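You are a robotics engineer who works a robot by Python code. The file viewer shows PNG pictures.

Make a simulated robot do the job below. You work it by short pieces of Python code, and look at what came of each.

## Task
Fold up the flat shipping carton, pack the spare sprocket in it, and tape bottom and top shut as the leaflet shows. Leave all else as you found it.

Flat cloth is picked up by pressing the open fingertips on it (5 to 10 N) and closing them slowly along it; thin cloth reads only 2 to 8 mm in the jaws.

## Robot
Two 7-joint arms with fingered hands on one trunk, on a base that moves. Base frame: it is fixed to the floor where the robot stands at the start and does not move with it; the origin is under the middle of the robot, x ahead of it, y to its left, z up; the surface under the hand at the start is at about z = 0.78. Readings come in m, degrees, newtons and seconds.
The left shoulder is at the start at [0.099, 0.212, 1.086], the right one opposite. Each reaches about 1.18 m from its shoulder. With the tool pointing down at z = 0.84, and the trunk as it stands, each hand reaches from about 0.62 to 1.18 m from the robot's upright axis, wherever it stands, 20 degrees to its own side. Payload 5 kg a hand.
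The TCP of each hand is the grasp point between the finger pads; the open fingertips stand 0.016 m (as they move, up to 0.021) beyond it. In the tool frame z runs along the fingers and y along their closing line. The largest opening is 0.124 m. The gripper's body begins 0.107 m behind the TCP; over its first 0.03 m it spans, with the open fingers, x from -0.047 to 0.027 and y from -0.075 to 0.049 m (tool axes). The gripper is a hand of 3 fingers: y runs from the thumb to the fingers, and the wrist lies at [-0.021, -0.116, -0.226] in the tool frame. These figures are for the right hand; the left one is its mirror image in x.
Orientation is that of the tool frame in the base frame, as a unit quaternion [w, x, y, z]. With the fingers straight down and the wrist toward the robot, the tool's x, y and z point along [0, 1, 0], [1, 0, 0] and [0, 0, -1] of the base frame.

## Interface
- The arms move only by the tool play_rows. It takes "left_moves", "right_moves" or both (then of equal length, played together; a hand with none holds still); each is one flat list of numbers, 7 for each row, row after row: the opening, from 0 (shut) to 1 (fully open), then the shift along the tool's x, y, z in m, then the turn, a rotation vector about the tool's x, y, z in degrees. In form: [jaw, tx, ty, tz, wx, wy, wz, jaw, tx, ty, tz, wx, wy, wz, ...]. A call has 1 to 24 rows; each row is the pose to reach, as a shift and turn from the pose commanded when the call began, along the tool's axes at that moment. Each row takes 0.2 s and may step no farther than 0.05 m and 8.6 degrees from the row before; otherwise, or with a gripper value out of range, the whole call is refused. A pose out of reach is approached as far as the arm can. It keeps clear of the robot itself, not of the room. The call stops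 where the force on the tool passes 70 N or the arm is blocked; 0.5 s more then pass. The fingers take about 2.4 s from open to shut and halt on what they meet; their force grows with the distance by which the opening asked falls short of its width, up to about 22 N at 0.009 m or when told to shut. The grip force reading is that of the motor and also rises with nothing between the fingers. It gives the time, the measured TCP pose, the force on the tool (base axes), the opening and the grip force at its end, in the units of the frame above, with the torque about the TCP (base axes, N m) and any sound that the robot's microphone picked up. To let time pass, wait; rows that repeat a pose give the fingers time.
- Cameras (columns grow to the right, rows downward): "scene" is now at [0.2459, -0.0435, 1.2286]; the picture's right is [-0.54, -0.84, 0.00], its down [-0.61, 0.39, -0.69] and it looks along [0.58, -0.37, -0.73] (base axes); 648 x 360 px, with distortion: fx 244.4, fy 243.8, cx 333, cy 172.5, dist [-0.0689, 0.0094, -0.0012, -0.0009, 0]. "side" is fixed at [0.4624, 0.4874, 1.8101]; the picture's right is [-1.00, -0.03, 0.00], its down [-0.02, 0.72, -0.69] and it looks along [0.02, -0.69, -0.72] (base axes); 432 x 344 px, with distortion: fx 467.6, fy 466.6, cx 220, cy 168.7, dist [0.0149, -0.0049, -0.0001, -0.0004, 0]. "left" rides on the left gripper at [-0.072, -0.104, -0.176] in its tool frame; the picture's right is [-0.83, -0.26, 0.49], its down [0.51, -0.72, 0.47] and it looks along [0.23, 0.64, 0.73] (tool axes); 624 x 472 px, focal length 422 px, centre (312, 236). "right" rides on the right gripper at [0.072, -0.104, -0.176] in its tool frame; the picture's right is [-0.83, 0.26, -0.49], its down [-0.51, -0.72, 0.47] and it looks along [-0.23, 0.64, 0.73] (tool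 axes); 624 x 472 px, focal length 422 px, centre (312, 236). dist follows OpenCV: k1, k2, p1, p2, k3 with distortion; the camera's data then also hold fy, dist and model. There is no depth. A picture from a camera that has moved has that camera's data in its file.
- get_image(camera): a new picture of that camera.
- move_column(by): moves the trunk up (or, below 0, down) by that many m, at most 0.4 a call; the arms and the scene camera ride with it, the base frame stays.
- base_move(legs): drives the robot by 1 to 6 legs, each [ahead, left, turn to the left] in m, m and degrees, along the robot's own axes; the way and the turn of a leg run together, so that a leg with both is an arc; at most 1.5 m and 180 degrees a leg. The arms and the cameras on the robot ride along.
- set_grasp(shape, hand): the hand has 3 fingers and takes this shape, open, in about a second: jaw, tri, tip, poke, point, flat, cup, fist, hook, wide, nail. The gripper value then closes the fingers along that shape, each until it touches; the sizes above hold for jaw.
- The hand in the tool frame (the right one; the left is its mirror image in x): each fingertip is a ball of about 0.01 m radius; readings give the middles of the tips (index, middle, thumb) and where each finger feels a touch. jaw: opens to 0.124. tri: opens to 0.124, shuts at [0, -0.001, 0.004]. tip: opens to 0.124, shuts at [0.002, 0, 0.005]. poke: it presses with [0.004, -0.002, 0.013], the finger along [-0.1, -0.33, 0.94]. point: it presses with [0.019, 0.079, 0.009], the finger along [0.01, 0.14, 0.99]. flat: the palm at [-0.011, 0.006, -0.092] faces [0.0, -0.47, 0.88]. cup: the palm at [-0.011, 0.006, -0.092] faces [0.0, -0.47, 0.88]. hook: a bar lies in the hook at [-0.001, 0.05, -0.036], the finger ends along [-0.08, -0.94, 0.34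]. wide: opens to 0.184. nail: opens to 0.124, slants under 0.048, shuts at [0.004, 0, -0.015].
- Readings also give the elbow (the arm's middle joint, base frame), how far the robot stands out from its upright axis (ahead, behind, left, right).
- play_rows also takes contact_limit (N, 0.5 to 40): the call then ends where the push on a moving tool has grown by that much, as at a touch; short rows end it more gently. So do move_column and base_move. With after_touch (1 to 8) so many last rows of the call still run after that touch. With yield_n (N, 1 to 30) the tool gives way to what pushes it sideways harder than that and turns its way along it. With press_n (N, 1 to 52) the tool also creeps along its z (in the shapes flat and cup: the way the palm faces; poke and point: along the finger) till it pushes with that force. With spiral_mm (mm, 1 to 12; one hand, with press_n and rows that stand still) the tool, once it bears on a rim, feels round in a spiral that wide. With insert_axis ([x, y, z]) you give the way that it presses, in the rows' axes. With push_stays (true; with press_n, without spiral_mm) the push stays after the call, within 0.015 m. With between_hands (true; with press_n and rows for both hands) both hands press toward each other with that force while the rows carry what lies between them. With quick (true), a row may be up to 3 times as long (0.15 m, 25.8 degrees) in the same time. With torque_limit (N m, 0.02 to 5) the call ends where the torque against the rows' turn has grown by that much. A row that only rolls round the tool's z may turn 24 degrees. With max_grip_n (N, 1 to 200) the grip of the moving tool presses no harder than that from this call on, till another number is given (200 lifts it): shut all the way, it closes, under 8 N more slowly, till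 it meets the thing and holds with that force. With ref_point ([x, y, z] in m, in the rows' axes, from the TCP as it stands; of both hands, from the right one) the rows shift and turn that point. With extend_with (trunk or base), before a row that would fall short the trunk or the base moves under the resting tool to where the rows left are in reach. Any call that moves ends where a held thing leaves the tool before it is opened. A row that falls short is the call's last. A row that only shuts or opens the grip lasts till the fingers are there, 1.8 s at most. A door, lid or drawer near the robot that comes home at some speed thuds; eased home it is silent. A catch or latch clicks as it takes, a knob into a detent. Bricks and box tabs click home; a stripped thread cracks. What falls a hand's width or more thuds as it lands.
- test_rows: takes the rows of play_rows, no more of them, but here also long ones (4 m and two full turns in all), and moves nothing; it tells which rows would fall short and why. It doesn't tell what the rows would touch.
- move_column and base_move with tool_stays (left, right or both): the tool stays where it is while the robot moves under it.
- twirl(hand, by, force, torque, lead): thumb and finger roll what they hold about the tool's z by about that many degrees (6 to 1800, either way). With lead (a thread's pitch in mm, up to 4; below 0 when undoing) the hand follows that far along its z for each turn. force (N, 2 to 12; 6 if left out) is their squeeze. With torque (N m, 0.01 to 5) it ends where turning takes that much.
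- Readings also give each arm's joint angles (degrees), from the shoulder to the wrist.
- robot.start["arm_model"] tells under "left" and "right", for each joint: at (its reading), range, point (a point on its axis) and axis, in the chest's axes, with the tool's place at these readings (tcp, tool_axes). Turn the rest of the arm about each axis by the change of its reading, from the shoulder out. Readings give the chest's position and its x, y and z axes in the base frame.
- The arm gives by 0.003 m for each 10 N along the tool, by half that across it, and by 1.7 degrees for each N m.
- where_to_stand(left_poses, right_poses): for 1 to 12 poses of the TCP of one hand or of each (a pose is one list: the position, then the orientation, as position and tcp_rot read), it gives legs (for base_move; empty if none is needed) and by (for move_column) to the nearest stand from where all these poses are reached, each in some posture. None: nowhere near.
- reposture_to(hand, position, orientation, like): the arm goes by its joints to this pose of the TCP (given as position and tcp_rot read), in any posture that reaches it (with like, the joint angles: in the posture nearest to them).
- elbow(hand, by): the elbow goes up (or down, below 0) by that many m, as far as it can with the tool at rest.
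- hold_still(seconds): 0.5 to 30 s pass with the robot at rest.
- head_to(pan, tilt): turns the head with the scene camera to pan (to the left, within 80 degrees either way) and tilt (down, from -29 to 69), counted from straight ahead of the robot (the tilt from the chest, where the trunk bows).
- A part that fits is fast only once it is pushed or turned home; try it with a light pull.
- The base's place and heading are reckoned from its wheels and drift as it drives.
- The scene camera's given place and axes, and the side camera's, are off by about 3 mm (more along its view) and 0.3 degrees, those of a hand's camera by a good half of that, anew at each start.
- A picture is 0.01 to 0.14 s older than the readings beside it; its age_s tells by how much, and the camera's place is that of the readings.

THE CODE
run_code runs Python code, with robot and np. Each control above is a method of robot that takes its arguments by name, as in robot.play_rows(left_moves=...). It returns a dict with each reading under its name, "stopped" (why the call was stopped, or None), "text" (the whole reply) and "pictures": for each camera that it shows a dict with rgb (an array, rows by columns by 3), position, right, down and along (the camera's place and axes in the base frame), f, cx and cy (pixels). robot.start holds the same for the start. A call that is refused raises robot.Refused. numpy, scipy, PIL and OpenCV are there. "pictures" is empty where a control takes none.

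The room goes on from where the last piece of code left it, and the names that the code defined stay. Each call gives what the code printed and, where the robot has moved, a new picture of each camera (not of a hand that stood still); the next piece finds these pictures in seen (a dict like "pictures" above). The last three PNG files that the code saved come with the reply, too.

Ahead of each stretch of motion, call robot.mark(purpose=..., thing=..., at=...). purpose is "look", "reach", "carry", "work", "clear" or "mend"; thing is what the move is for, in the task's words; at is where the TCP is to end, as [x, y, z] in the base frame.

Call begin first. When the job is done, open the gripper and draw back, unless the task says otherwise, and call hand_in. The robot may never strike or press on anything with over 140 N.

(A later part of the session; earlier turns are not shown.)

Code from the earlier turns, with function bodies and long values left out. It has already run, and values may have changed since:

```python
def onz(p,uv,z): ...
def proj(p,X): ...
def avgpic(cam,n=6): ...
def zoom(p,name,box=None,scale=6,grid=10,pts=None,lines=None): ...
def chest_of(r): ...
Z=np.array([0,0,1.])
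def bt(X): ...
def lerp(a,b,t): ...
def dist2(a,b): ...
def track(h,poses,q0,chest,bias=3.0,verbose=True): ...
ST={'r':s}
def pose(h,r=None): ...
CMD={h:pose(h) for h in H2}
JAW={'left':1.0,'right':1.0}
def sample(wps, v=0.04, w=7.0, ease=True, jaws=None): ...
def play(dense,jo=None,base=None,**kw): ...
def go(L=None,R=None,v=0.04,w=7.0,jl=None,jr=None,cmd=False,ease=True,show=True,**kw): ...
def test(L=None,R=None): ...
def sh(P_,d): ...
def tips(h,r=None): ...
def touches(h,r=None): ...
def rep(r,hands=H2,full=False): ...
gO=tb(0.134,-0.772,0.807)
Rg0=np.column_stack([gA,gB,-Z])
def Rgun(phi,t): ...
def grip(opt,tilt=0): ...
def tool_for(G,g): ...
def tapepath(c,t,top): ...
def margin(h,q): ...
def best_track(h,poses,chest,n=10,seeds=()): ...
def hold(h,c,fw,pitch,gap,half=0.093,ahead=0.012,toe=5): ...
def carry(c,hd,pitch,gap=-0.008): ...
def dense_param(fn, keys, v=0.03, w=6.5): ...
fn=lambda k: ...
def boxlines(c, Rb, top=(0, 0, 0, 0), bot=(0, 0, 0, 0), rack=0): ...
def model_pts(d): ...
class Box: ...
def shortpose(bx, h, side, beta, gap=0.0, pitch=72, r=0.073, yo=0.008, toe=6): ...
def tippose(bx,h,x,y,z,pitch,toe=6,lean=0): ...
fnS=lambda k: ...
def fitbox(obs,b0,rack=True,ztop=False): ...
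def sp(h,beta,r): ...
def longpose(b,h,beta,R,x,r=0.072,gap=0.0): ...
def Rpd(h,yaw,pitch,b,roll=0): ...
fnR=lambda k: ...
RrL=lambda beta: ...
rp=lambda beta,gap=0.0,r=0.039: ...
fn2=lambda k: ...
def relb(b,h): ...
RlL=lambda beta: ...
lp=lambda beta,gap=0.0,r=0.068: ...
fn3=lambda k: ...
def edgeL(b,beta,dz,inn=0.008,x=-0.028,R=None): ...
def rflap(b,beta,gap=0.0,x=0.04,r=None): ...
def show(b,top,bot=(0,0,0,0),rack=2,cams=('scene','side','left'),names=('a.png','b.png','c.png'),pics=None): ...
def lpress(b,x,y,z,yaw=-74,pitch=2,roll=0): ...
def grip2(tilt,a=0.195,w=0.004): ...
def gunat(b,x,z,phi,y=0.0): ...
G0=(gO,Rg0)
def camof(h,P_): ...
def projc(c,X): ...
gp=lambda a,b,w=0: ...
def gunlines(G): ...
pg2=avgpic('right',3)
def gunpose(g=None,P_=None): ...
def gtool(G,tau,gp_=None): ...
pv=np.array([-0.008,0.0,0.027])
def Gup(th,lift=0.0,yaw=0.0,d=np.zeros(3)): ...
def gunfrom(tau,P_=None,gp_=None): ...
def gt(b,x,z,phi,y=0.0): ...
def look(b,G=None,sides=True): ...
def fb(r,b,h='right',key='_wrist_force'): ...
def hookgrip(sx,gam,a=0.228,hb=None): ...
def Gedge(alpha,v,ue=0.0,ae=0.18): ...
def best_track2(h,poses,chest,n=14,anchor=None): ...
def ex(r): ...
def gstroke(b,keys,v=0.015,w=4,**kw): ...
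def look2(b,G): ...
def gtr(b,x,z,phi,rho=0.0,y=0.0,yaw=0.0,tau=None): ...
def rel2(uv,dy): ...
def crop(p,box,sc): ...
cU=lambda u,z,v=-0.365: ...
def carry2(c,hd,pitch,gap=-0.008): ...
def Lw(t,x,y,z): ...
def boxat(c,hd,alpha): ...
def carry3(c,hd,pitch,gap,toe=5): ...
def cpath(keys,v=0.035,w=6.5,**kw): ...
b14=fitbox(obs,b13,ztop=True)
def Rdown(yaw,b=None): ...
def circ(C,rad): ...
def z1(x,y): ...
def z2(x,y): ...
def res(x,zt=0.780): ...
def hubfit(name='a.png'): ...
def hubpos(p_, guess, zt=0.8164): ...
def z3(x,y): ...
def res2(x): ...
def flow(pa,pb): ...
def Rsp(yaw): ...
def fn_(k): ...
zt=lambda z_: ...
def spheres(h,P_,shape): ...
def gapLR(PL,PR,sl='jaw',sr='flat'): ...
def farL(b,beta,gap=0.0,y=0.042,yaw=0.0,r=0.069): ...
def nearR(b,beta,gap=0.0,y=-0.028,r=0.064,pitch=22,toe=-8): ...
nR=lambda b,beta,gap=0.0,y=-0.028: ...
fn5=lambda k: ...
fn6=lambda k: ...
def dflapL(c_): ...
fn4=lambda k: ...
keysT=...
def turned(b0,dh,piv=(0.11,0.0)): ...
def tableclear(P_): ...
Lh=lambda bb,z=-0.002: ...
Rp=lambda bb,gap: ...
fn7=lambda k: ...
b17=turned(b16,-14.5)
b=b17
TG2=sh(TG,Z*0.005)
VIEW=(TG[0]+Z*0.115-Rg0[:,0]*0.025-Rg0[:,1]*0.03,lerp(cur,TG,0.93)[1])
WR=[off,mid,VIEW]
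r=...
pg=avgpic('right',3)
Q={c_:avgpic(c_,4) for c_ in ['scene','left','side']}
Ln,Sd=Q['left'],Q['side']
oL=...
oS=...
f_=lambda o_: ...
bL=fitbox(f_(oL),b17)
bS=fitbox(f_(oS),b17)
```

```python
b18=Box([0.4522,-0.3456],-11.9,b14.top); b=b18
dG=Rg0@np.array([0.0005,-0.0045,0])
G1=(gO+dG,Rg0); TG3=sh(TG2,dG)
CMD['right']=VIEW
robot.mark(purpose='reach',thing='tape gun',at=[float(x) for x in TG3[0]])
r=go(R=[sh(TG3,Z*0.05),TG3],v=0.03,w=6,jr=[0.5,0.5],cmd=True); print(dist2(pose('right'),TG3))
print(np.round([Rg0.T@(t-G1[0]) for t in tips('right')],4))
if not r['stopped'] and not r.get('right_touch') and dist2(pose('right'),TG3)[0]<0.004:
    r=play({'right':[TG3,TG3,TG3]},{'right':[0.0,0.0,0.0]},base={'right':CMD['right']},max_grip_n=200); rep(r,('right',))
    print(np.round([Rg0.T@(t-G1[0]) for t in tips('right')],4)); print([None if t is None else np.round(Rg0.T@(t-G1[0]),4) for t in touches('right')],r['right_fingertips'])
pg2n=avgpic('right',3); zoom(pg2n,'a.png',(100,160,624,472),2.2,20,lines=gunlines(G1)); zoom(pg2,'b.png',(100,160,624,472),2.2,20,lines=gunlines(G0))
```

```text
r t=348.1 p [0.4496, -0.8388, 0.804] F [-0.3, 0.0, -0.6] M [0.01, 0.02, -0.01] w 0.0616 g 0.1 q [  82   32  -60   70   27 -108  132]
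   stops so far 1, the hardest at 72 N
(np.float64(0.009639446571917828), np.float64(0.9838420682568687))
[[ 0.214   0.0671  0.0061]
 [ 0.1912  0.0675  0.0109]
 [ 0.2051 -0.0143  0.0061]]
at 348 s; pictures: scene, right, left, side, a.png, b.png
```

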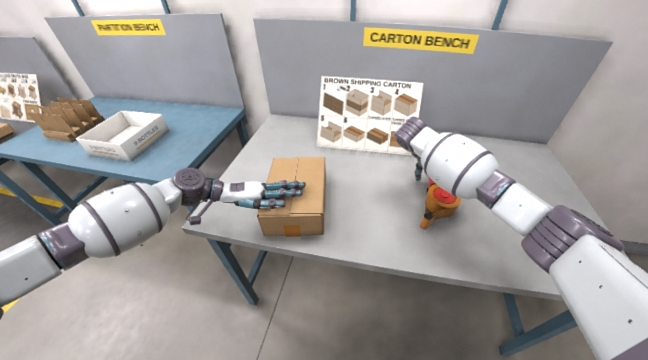

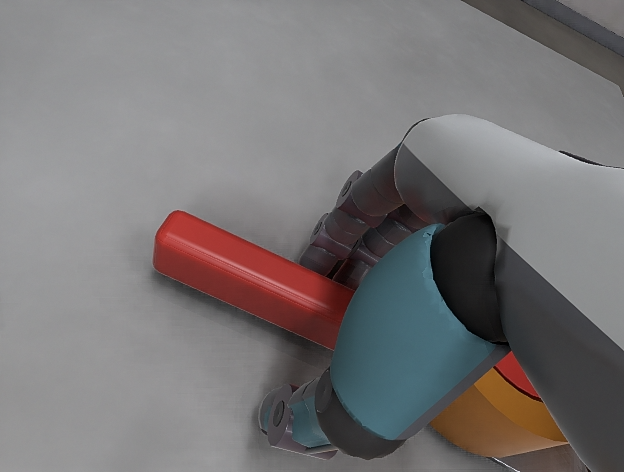

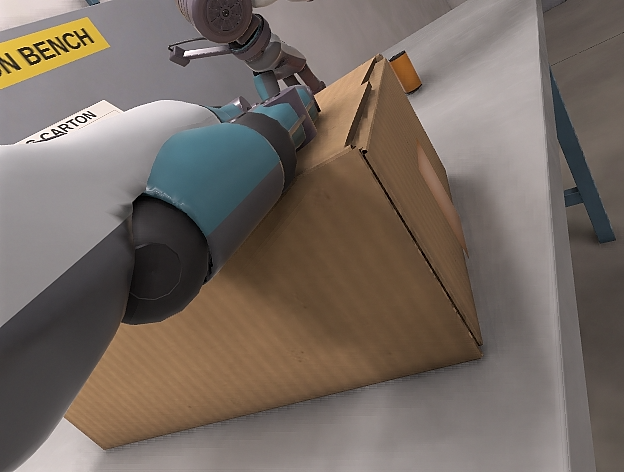

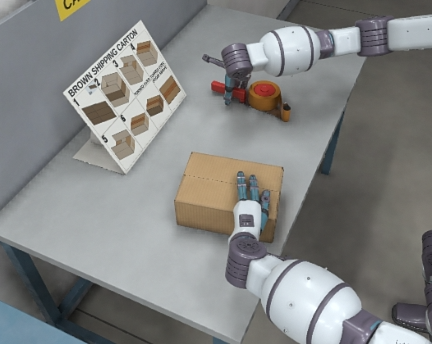

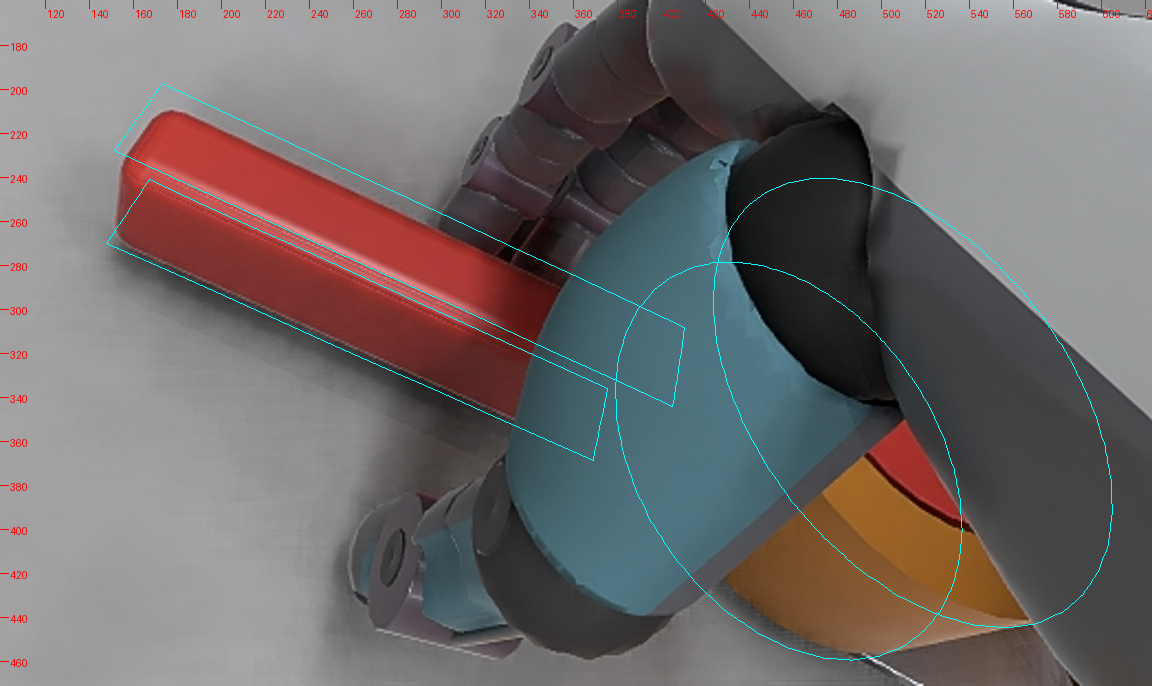

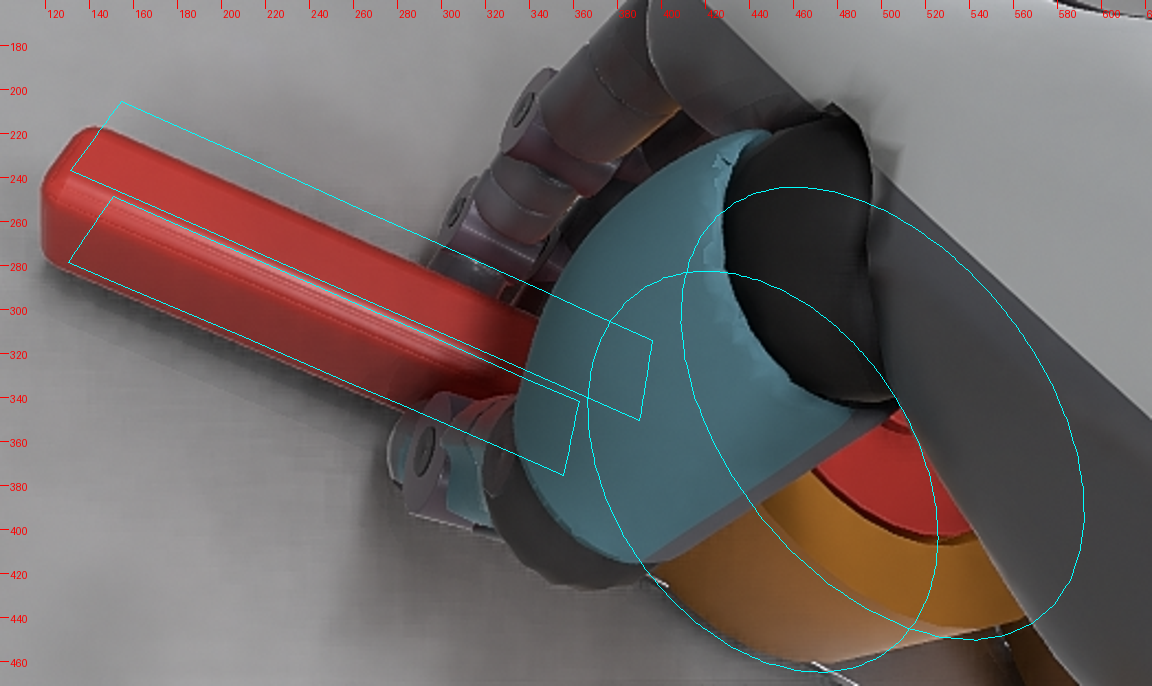

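```python
e0=np.mean([onz(pg2,np.array(uv,float),0.824) for uv in [(141.5,216.3),(119,243.5)]],axis=0); e1=np.mean([onz(pg2n,np.array(uv,float),0.824) for uv in [(177.5,209.3),(154.7,236.5)]],axis=0)
dG=e1-e0; print(Rg0.T@dG)
G1=(gO+dG,Rg0); TG3=sh(TG2,dG); CMD['right']=pose('right'); print(Rg0.T@(TG3[0]-CMD['right'][0]))
r=play({'right':[lerp(CMD['right'],TG3,0.5),TG3,TG3,TG3,TG3]},{'right':[0.47,0.42,0.0,0.0,0.0]},base={'right':CMD['right']},max_grip_n=200); rep(r,('right',))
print(dist2(pose('right'),TG3),np.round([Rg0.T@(t-G1[0]) for t in tips('right')],4).tolist()); print([None if t is None else np.round(Rg0.T@(t-G1[0]),4) for t in touches('right')],r['right_fingertips'])
pg2n=avgpic('right',3); zoom(pg2n,'a.png',(100,160,624,472),2.2,20,lines=gunlines(G1))
```

```text
[-0.0059 -0.0016  0.    ]
[-0.0114  0.0086 -0.006 ]
r t=351.2 p [0.4361, -0.8422, 0.8105] F [0.0, 1.5, 0.6] M [-0.09, -0.09, 0.04] w 0.015 g 21.6 q [  81   33  -60   73   27 -110  133]
   touch [array([ 0.4406, -0.8534,  0.8071]), array([ 0.4184, -0.8434,  0.8033]), array([ 0.443 , -0.8299,  0.8056])]
   left_mean force [-1.63, 1.19, 25.26]
   right_mean force [-0.01, -0.02, 0.64]
   stops so far 1, the hardest at 72 N
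(np.float64(0.0007907346657699221), np.float64(0.6424933090415481)) [[0.2092, 0.0484, -0.0003], [0.184, 0.0488, 0.0039], [0.2003, 0.0122, 0.0009]]
[array([ 0.2084,  0.0414, -0.0001]), array([0.1841, 0.0417, 0.0037]), array([0.2006, 0.0191, 0.0014])] [[0.009, 0.0152, 0.005], [-0.0166, 0.0157, 0.0047], [-0.0001, -0.021, 0.0042]]
at 351 s; pictures: scene, right, side, a.png
```

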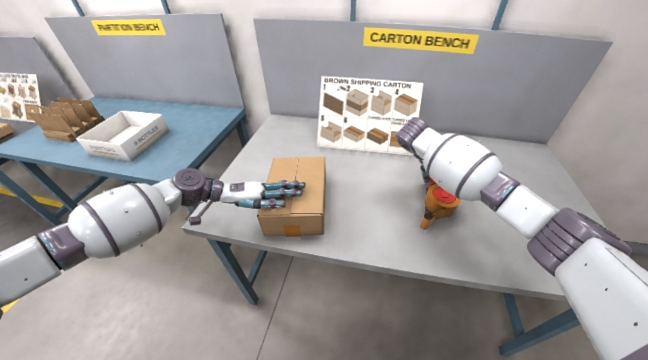

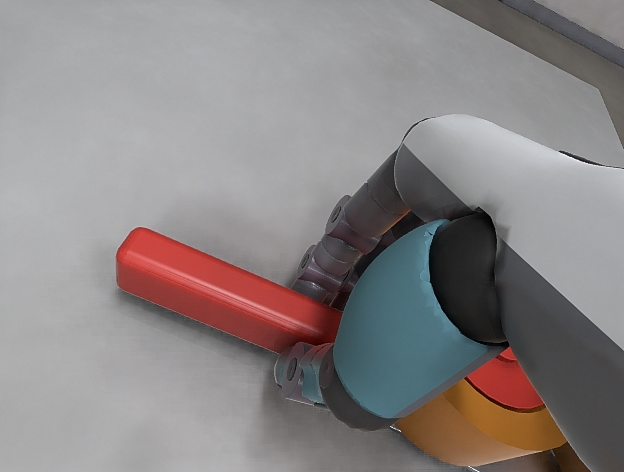

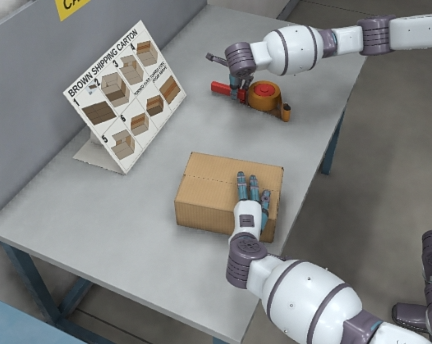

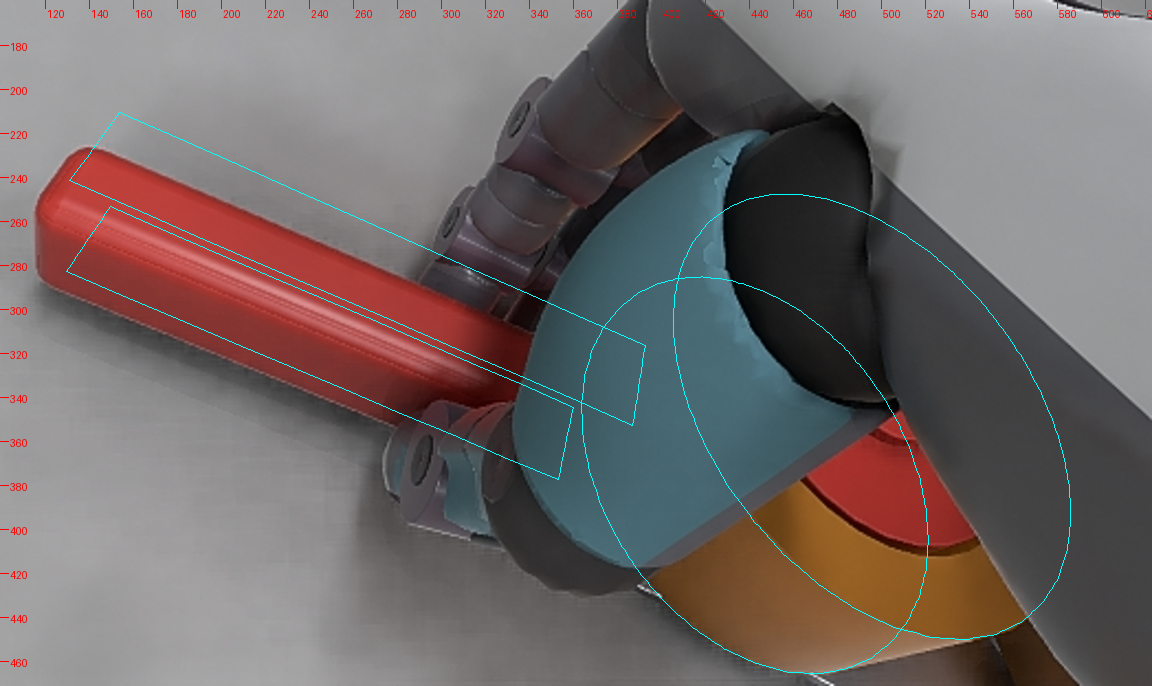

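```python
GP=np.array([0.1974,0.0335,0.003]); PV=G1[0]+Rg0@(pv+[0.008,0,0])
print(dist2(gtool(Gup(0),10),CMD['right']))
Wg=[gtool(Gup(18,0,3),11.5),gtool(Gup(38,0.003,10),12),gtool(Gup(56,0.012,19),12),gtool(Gup(76,0.045,34,Rg0[:,0]*0.05-Rg0[:,1]*0.03),11),gtool(Gup(87,0.075,56,Rg0[:,0]*0.12-Rg0[:,1]*0.11),8)]
GP=np.array([0.199,0.034,0.003]); TAU=5.0
Gm=(b.P(0.15,-0.175,-0.02),Gup(90,0,80)[1])
Wg2=[gtool(Gm,TAU),gtr(b,0.176,-0.04,94,-4,-0.06,-7),gtr(b,0.166,-0.055,90,-5,-0.003)]
for w in Wg+Wg2: print(np.round(b.inv(gunfrom(TAU,w)[0]),3),np.round(bt(w[0]),3))
ch=chest_of(ST['r'])
dd,_=sample({'right':[CMD['right']]+Wg+Wg2},0.038,6.8); print(len(dd['right']))
o=track('right',dd['right'][1::2]+[gtr(b,*k) for k in keysT[1:]],ST['r']['right_joint angles'],ch)
test(R=Wg+Wg2+[gtr(b,*k) for k in keysT[1:]])
```

```text
(np.float64(0.006086743066605219), np.float64(0.0))
[-0.095 -0.412 -0.095] [ 0.314 -0.806  0.87 ]
[-0.096 -0.411 -0.092] [ 0.275 -0.787  0.931]
[-0.098 -0.411 -0.082] [ 0.225 -0.778  0.977]
[-0.049 -0.395 -0.048] [ 0.216 -0.761  1.03 ]
[ 0.029 -0.342 -0.019] [ 0.271 -0.702  1.061]
[ 0.15  -0.175 -0.02 ] [ 0.369 -0.504  1.06 ]
[ 0.19  -0.062 -0.043] [ 0.39  -0.377  1.037]
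[ 0.183 -0.003 -0.057] [ 0.357 -0.318  1.025]
29
r [  79.   37.  -60.   83.   22. -108.  138.] err 0.000 elbow [-0.09 -1.    1.04] wrist [ 0.23 -0.69  1.05]
r [  75.   40.  -57.   94.   13. -107.  144.] err 0.000 elbow [-0.12 -1.02  1.03] wrist [ 0.17 -0.69  1.06]
r [  68.   42.  -52.  106.    2. -104.  146.] err 0.000 elbow [-0.15 -1.05  1.  ] wrist [ 0.1  -0.69  1.06]
r [ 57.  44. -44. 116. -10. -98. 147.] err 0.000 elbow [-0.21 -1.07  0.97] wrist [ 0.03 -0.71  1.06]
r [ 46.  43. -35. 122. -22. -87. 148.] err 0.000 elbow [-0.27 -1.08  0.93] wrist [-0.02 -0.73  1.04]
r [ 36.  40. -24. 124. -27. -70. 148.] err 0.000 elbow [-0.32 -1.07  0.9 ] wrist [-0.03 -0.76  1.03]
r [ 30.  35. -14. 124. -28. -51. 146.] err 0.000 elbow [-0.36 -1.04  0.87] wrist [-0.04 -0.78  1.02]
r [ 33.  32. -11. 118. -15. -35. 137.] err 0.000 elbow [-0.34 -1.02  0.86] wrist [ 0.01 -0.8   1.03]
r [ 40.  32. -14. 110.  -2. -24. 129.] err 0.000 elbow [-0.29 -1.01  0.87] wrist [ 0.07 -0.8   1.02]
r [ 49.  32. -23. 101.   9. -18. 122.] err 0.000 elbow [-0.23 -1.    0.9 ] wrist [ 0.12 -0.77  1.02]
r [ 60.  31. -34.  91.  19. -12. 117.] err 0.000 elbow [-0.17 -0.98  0.93] wrist [ 0.18 -0.72  1.02]
r [ 73.  31. -51.  80.  32.  -2. 114.] err 0.000 elbow [-0.11 -0.96  0.99] wrist [ 0.23 -0.67  1.02]
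r [ 89.  28. -75.  66.  41.  13. 119.] err 0.000 elbow [-0.05 -0.91  1.07] wrist [ 0.28 -0.62  1.  ]
r [ 93.  22. -86.  59.  41.  24. 123.] err 0.000 elbow [-0.03 -0.86  1.09] wrist [ 0.29 -0.57  0.98]
r [ 103.   26. -100.   72.   55.   12.  136.] err 0.000 elbow [-0.01 -0.9   1.16] wrist [ 0.25 -0.56  1.03]
r [ 107.   28. -100.   75.   60.    9.  132.] err 0.000 elbow [-0.01 -0.91  1.19] wrist [ 0.24 -0.56  1.07]
r [ 94.  31. -82.  82.  58.   7. 111.] err 0.000 elbow [-0.04 -0.94  1.11] wrist [ 0.21 -0.57  1.05]
r [ 79.  32. -68.  91.  51.  10.  92.] err 0.000 elbow [-0.09 -0.96  1.02] wrist [ 0.15 -0.58  1.02]
r [ 60.  33. -52. 109.  49.   1.  78.] err 0.000 elbow [-0.18 -0.98  0.93] wrist [ 0.03 -0.6   1.01]
r [ 38.  30. -40. 127.  42.  -8.  70.] err 0.000 elbow [-0.31 -0.99  0.85] wrist [-0.11 -0.62  1.  ]
r [ 50.  38. -65. 109.   8.  49.  46.] err 0.000 elbow [-0.25 -1.03  0.91] wrist [-0.09 -0.62  0.85]
r [ 48.  37. -67. 106.  -1.  57.  39.] err 0.000 elbow [-0.26 -1.03  0.9 ] wrist [-0.1  -0.62  0.8 ]
r [ 49.  36. -67. 102.  -5.  61.  36.] err 0.000 elbow [-0.25 -1.01  0.89] wrist [-0.08 -0.62  0.79]
r [ 48.  34. -67.  98.  -5.  64.  35.] err 0.000 elbow [-0.26 -1.    0.89] wrist [-0.08 -0.62  0.76]
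r [ 49.  37. -59. 114.  23.  31.  61.] err 0.000 elbow [-0.25 -1.02  0.9 ] wrist [-0.08 -0.62  0.9 ]
r [ 24.  30. -28. 130.  46.  -5.  57.] err 0.000 elbow [-0.41 -1.01  0.84] wrist [-0.14 -0.69  0.97]
right hand would fall short: row 15, 19, 20 (row 15: joint 4 at its end (1 is at the shoulder); short by 0.132 m and 269.0 degrees; another posture of the arm reaches the last pose; with extend_with the robot looks for a place from which the rows are in reach)
right fingertips at the last pose, as now bent (base frame): [[0.236, -0.389, 1.07], [0.246, -0.391, 1.048], [0.208, -0.377, 1.049]]
at 351 s; pictures: scene, side
```

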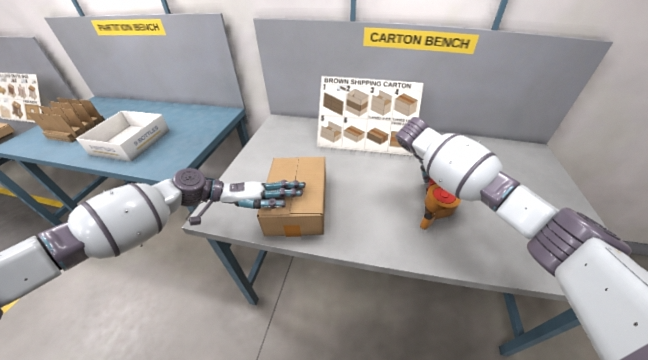

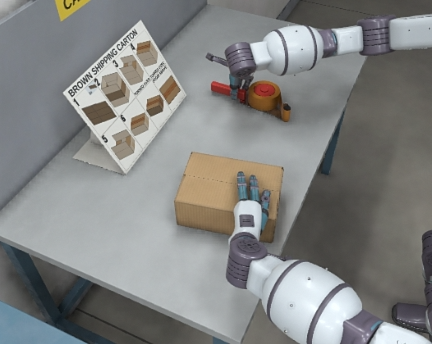

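```python
GP=np.array([0.1974,0.0335,0.003]); PV=G1[0]+Rg0@(pv+[0.002,0,0])
Wg=[gtool(Gup(18,0,3),11.5),gtool(Gup(38,0.003,10),12),gtool(Gup(56,0.012,19),12),gtool(Gup(76,0.045,34,Rg0[:,0]*0.05-Rg0[:,1]*0.03),11),gtool(Gup(87,0.075,56,Rg0[:,0]*0.12-Rg0[:,1]*0.11),8)]
GP=np.array([0.199,0.034,0.003])
Wg2=[gtool(Gm,TAU),gtr(b,0.174,-0.035,94,-2,-0.06,-7),gtr(b,0.166,-0.05,92,-2,-0.003)]
robot.mark(purpose='carry',thing='tape gun',at=[float(x) for x in Wg2[-1][0]])
dd,jj=sample({'right':[CMD['right']]+Wg+Wg2},0.038,6.8)
n1=17
r=play({'right':dd['right'][:n1]},None,{'right':CMD['right']}); rep(r); print(r['right_fingertips'],dist2(pose('right'),CMD['right']))
if not r['stopped'] and r['right_wrist_force'][2]<-2.5 and dist2(pose('right'),CMD['right'])[0]<0.005:
    r=play({'right':dd['right'][n1:]},None,{'right':CMD['right']}); rep(r); print(r['right_fingertips'],dist2(pose('right'),CMD['right']),fb(r,b))
ps,pd_=look(b)
pg3=avgpic('right',3); zoom(pg3,'c.png',None,1.7,40,lines=gunlines(gunfrom(TAU)))
```

```text
l t=355.9 p [0.4043, -0.2628, 0.811] F [-1.6, 1.7, 25.7] M [-0.42, 0.42, -0.07] w 0.119 g 0.0 q [ 70  57 -65  90 133 -44 -81]
   touch [array([ 0.3933, -0.3546,  0.8847]), array([ 0.4254, -0.3658,  0.8839]), array([ 0.372 , -0.2375,  0.8845])]
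r t=355.9 p [0.4219, -0.715, 1.0602] F [1.6, 0.1, -4.4] M [0.03, 0.03, -0.01] w 0.015 g 21.8 q [ 42  46 -26 114 -24 -32 162]
   touch [array([ 0.43  , -0.7194,  1.0685]), array([ 0.4305, -0.719 ,  1.0453]), array([ 0.418 , -0.7006,  1.061 ])]
   stops so far 1, the hardest at 72 N
[[0.0069, 0.0151, 0.005], [-0.0147, 0.0148, 0.0043], [-0.0001, -0.021, 0.0042]] (np.float64(0.002637554058249264), np.float64(0.40462192165971783))
l t=359.6 p [0.4043, -0.2625, 0.8109] F [-1.1, 2.0, 25.2] M [-0.49, 0.49, -0.03] w 0.0 g 0.1 q [ 70  57 -65  90 133 -44 -81]
   touch [array([ 0.3937, -0.3538,  0.8852]), array([ 0.4251, -0.3661,  0.8859]), array([ 0.372 , -0.2367,  0.8852])]
r t=359.6 p [0.6546, -0.3923, 1.0282] F [-0.7, -0.1, -3.4] M [-0.01, 0.13, -0.01] w 0.0145 g 21.6 q [ 87  19 -70  58   2  19 153]
   touch [array([ 0.6632, -0.3897,  1.0373]), array([ 0.6632, -0.3882,  1.0128]), array([ 0.6426, -0.3851,  1.0291])]
   stops so far 1, the hardest at 72 N
[[0.0096, 0.0153, 0.004], [-0.0161, 0.0158, 0.0045], [0.0011, -0.0201, 0.0048]] (np.float64(0.001134567076753409), np.float64(0.47372722678791035)) (array([-0.66, -0.24, -3.4 ]), array([-0.037,  0.125, -0.01 ]))
at 360 s; pictures: scene, right, side, a.png, b.png, c.png
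```

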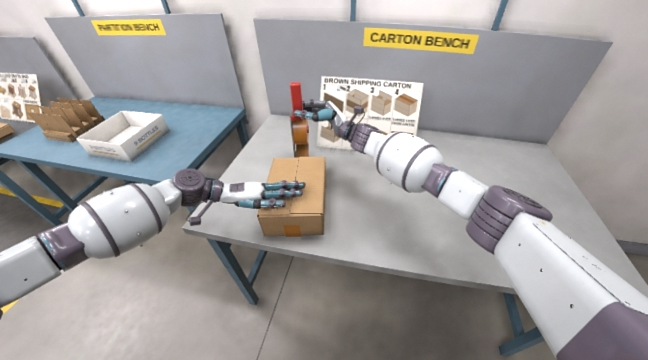

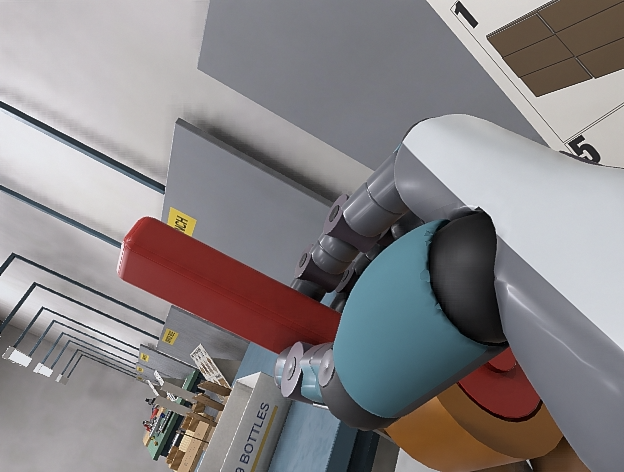

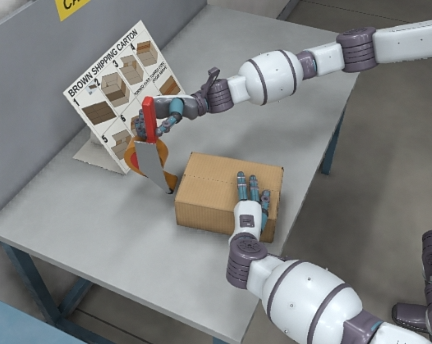

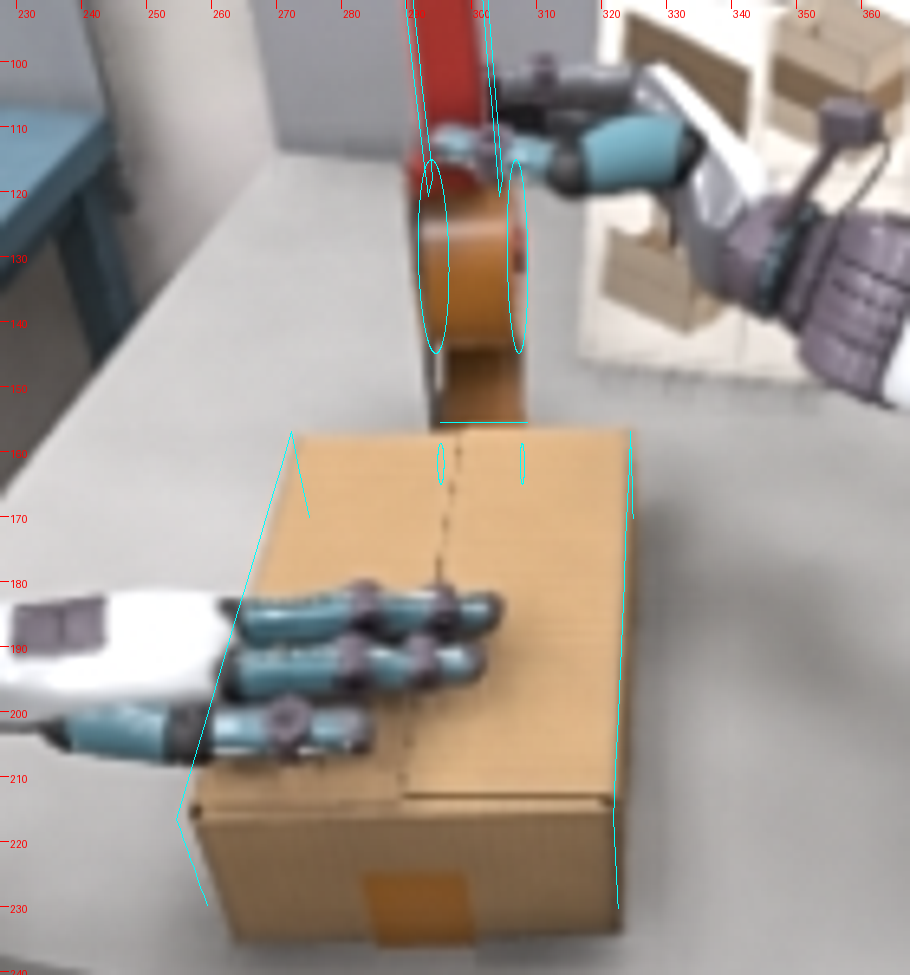

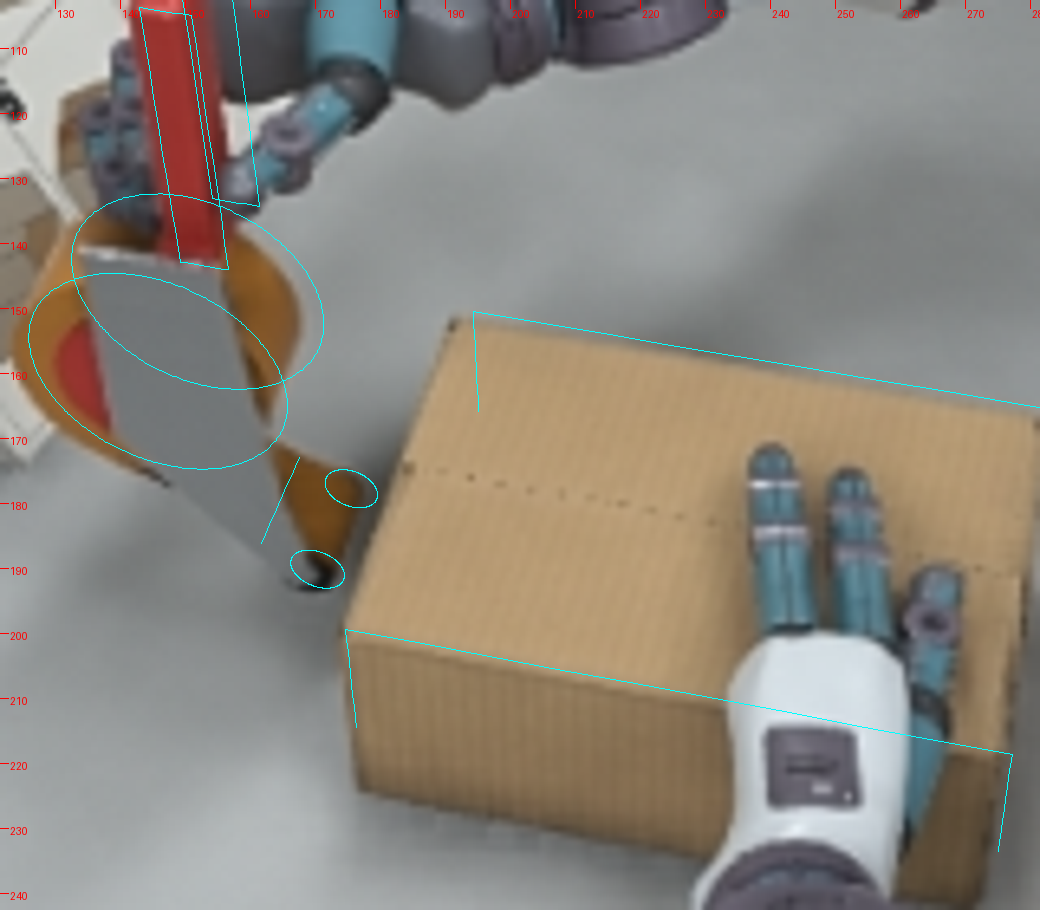

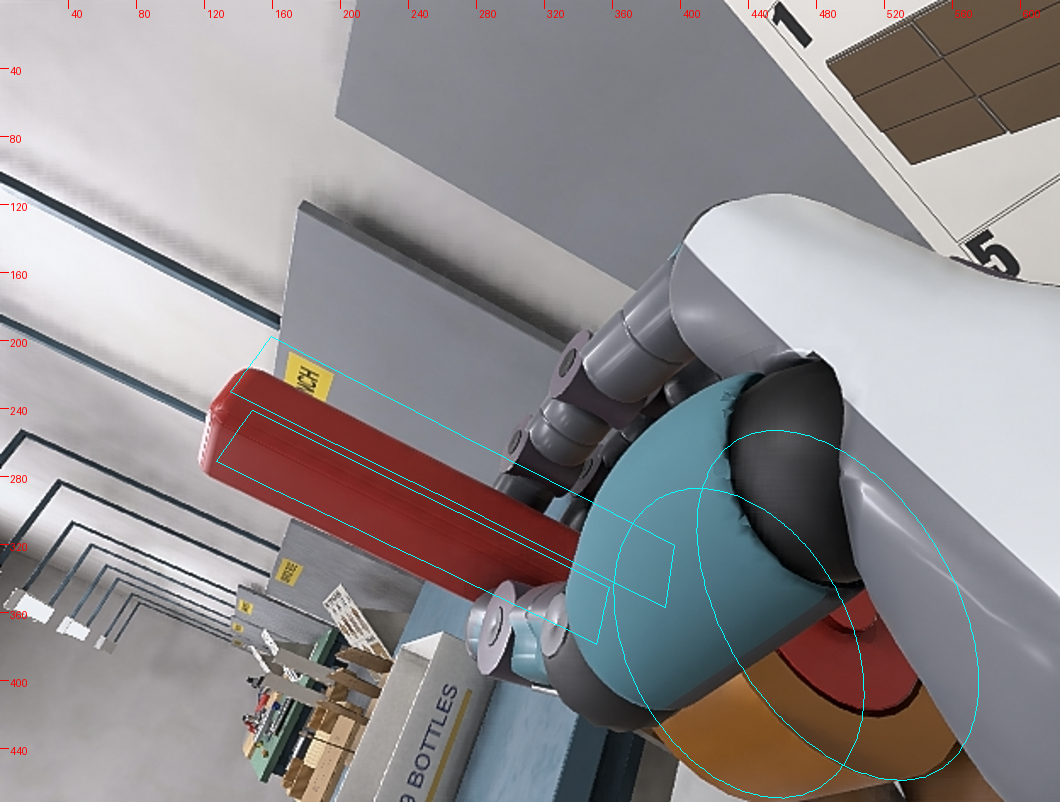

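```python
YO=-0.002
Kc=(0.166,-0.05,92,-2,-0.003)
KA=[Kc,(0.154,-0.057,90,-2,YO),(0.146,-0.057,90,3,YO),(0.146,-0.057,88,23,YO)]
KB=[KA[-1],(0.146,-0.008,87,23,YO),(0.145,0.002,76,19,-0.003),(0.139,0.011,66,19,-0.003),(0.128,0.0145,59,18,-0.003),(0.105,0.0145,56,17,-0.003)]
dA=dense_param(lambda k:{'right':gtr(b,*k)},KA,0.012,4); dB=dense_param(lambda k:{'right':gtr(b,*k)},KB,0.02,6)
print(len(dA['right']),len(dB['right']))
test(R=(dA['right']+dB['right'])[:24])
o=track('right',dA['right'][1::2]+dB['right'][1::2],ST['r']['right_joint angles'],chest_of(ST['r']),bias=1.0)
```

```text
9 12
every row is in reach
right fingertips at the last pose, as now bent (base frame): [[0.487, -0.352, 1.092], [0.495, -0.352, 1.068], [0.456, -0.346, 1.073]]
r [ 84.  20. -68.  62.   4.  19. 147.] err 0.000 elbow [-0.05 -0.86  1.04] wrist [ 0.27 -0.56  0.98]
r [ 87.  23. -74.  67.  10.  14. 151.] err 0.000 elbow [-0.04 -0.88  1.06] wrist [ 0.26 -0.56  0.99]
r [ 92.  25. -82.  69.  18.  11. 155.] err 0.000 elbow [-0.03 -0.89  1.09] wrist [ 0.25 -0.56  1.01]
r [ 98.  26. -91.  71.  27.   8. 158.] err 0.000 elbow [-0.02 -0.9   1.13] wrist [ 0.25 -0.56  1.02]
r [103.  27. -95.  74.  34.   7. 157.] err 0.000 elbow [-0.01 -0.91  1.17] wrist [ 0.24 -0.56  1.06]
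r [101.  29. -91.  77.  36.   5. 149.] err 0.000 elbow [-0.02 -0.92  1.15] wrist [ 0.23 -0.56  1.07]
r [ 89.  30. -75.  83.  30.   4. 134.] err 0.000 elbow [-0.05 -0.93  1.08] wrist [ 0.2  -0.57  1.05]
r [ 81.  30. -66.  88.  26.   5. 123.] err 0.000 elbow [-0.08 -0.94  1.03] wrist [ 0.17 -0.58  1.04]
r [ 74.  30. -60.  91.  22.   8. 116.] err 0.000 elbow [-0.1  -0.95  0.99] wrist [ 0.15 -0.58  1.02]
r [ 70.  30. -58.  95.  21.   8. 111.] err 0.000 elbow [-0.12 -0.95  0.97] wrist [ 0.12 -0.58  1.01]
at 360 s; pictures: scene, side
```

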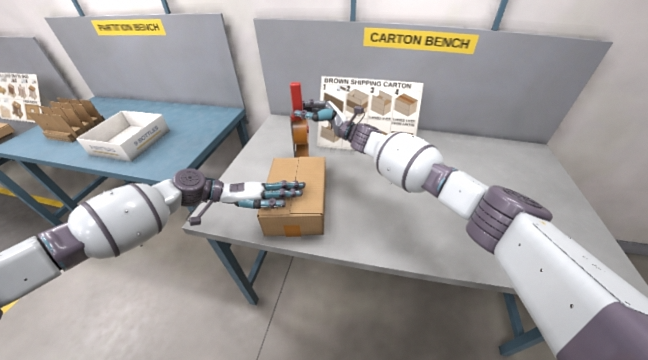

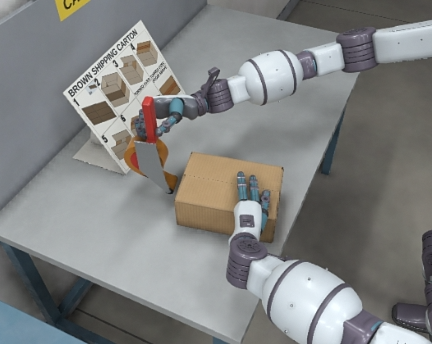

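```python
robot.mark(purpose='work',thing='tape on the top of the carton',at=[float(x) for x in gtr(b,-0.1495,-0.048,-1,-11)[0]])
d={'right':dA['right']+[dA['right'][-1]]*2}
r=play(d,None,{'right':CMD['right']}); print(fb(r,b),fb(r,b,key='_mean force')[0],r['right_fingertips'],r['right_touch'],ex(r),r['right_joint angles'],dist2(pose('right'),CMD['right']))
print(fb(r,b,'left'))
ps,pd_=look(b,gunat(b,0.146,-0.057,88,YO))
```

```text
(array([ 3.65,  0.16, -4.2 ]), array([-0.027, -0.598, -0.03 ])) [ 2.7   0.16 -4.23] [[0.0099, 0.012, 0.0041], [-0.0154, 0.0217, 0.0067], [-0.0071, -0.0209, 0.0026]] [[0.0074, 0.0053, 0.0033], [-0.0178, 0.0147, 0.0061], [-0.0037, -0.014, 0.0044]] [('stops so far', '1, the hardest at 72 N')] [98.1, 26.1, -90.8, 71.5, 23.9, 7.7, 162.0] (np.float64(0.003305155063641609), np.float64(0.738573401727436))
(array([-2.38,  0.62, 25.1 ]), array([-0.564,  0.3  , -0.02 ]))
at 362 s; pictures: scene, right, side, a.png, b.png
```

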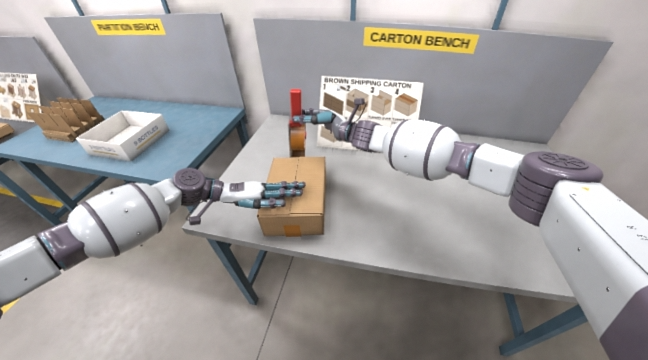

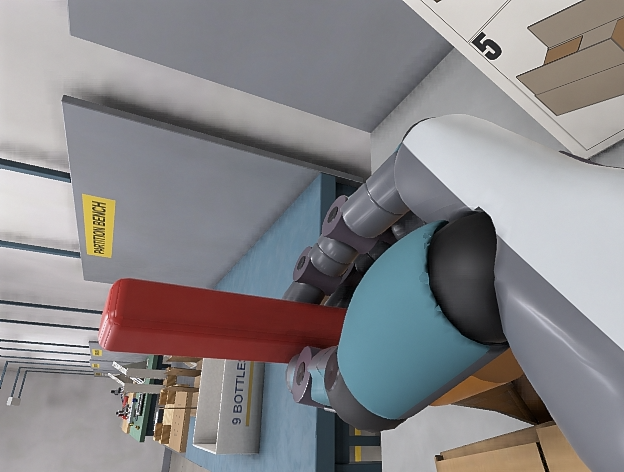

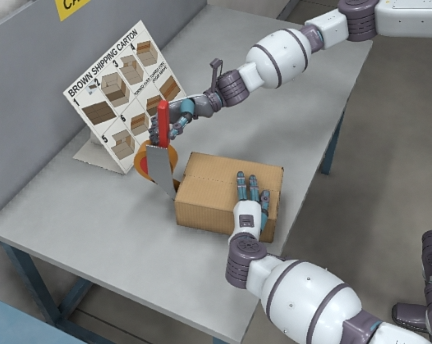

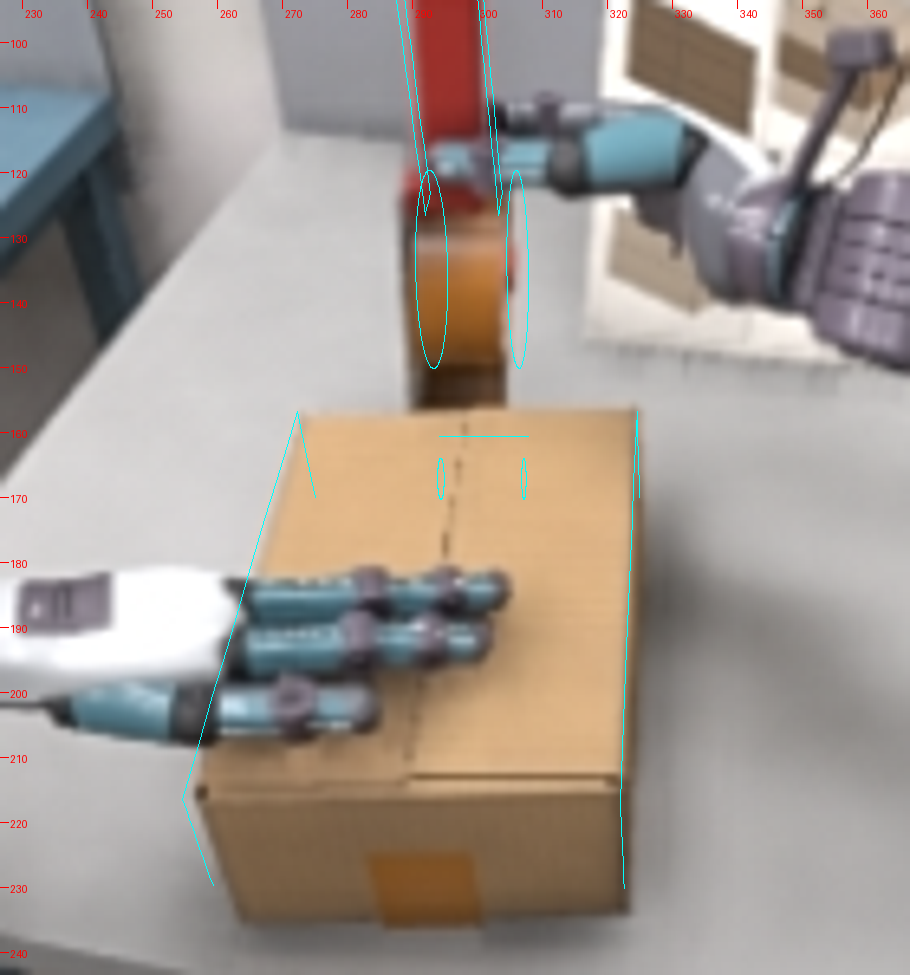

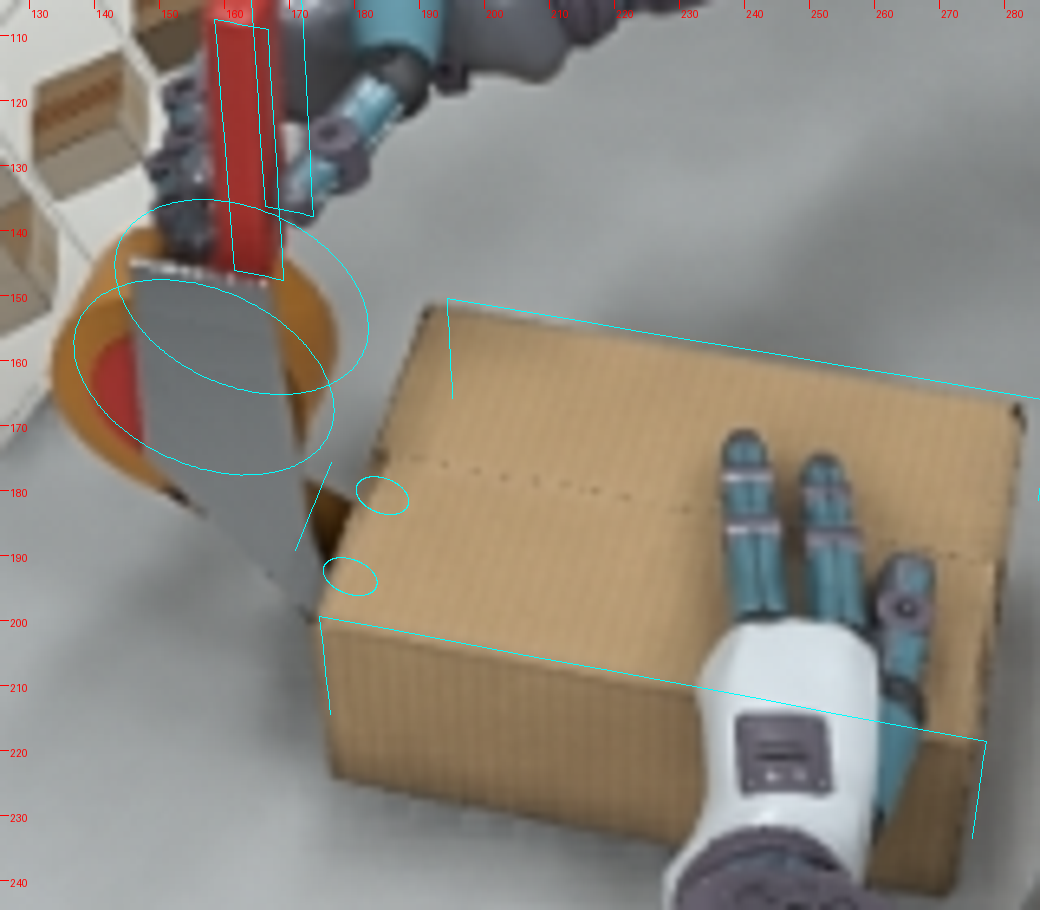

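```python
YO=-0.013
K2=(0.146,-0.057,88,24,YO)
P1=gtr(b,*K2)
r=play({'right':[lerp(CMD['right'],P1,t) for t in (0.3,0.7,1,1,1)]},None,{'right':CMD['right']}); print(fb(r,b),fb(r,b,key='_mean force')[0],r['right_fingertips'],r['right_touch'],ex(r),r['right_joint angles'],dist2(pose('right'),CMD['right']))
ps,pd_=look(b,gunat(b,0.146,-0.057,88,0.0))
pr=avgpic('right',3); im=pr['rgb'].astype(float)/255; pr2=dict(pr); pr2['rgb']=(255*im**0.7).astype(np.uint8); zoom(pr2,'c.png',(400,320,624,472),4.5,20,lines=gunlines(gunat(b,0.146,-0.057,88,0.0)))
```

```text
(array([ 3.68,  0.98, -4.1 ]), array([ 0.034, -0.647, -0.04 ])) [ 3.8   0.31 -4.43] [[0.0106, 0.0109, 0.0038], [-0.0154, 0.0217, 0.0067], [-0.0051, -0.0215, 0.0032]] [[0.0068, 0.0053, 0.0042], [-0.0181, 0.0159, 0.0066], [-0.0021, -0.0146, 0.0049]] [('stops so far', '1, the hardest at 72 N')] [99.7, 27.1, -93.6, 71.8, 31.2, 8.9, 157.1] (np.float64(0.0033177687463049935), np.float64(1.242045901264299))
at 364 s; pictures: scene, right, side, a.png, b.png, c.png
```

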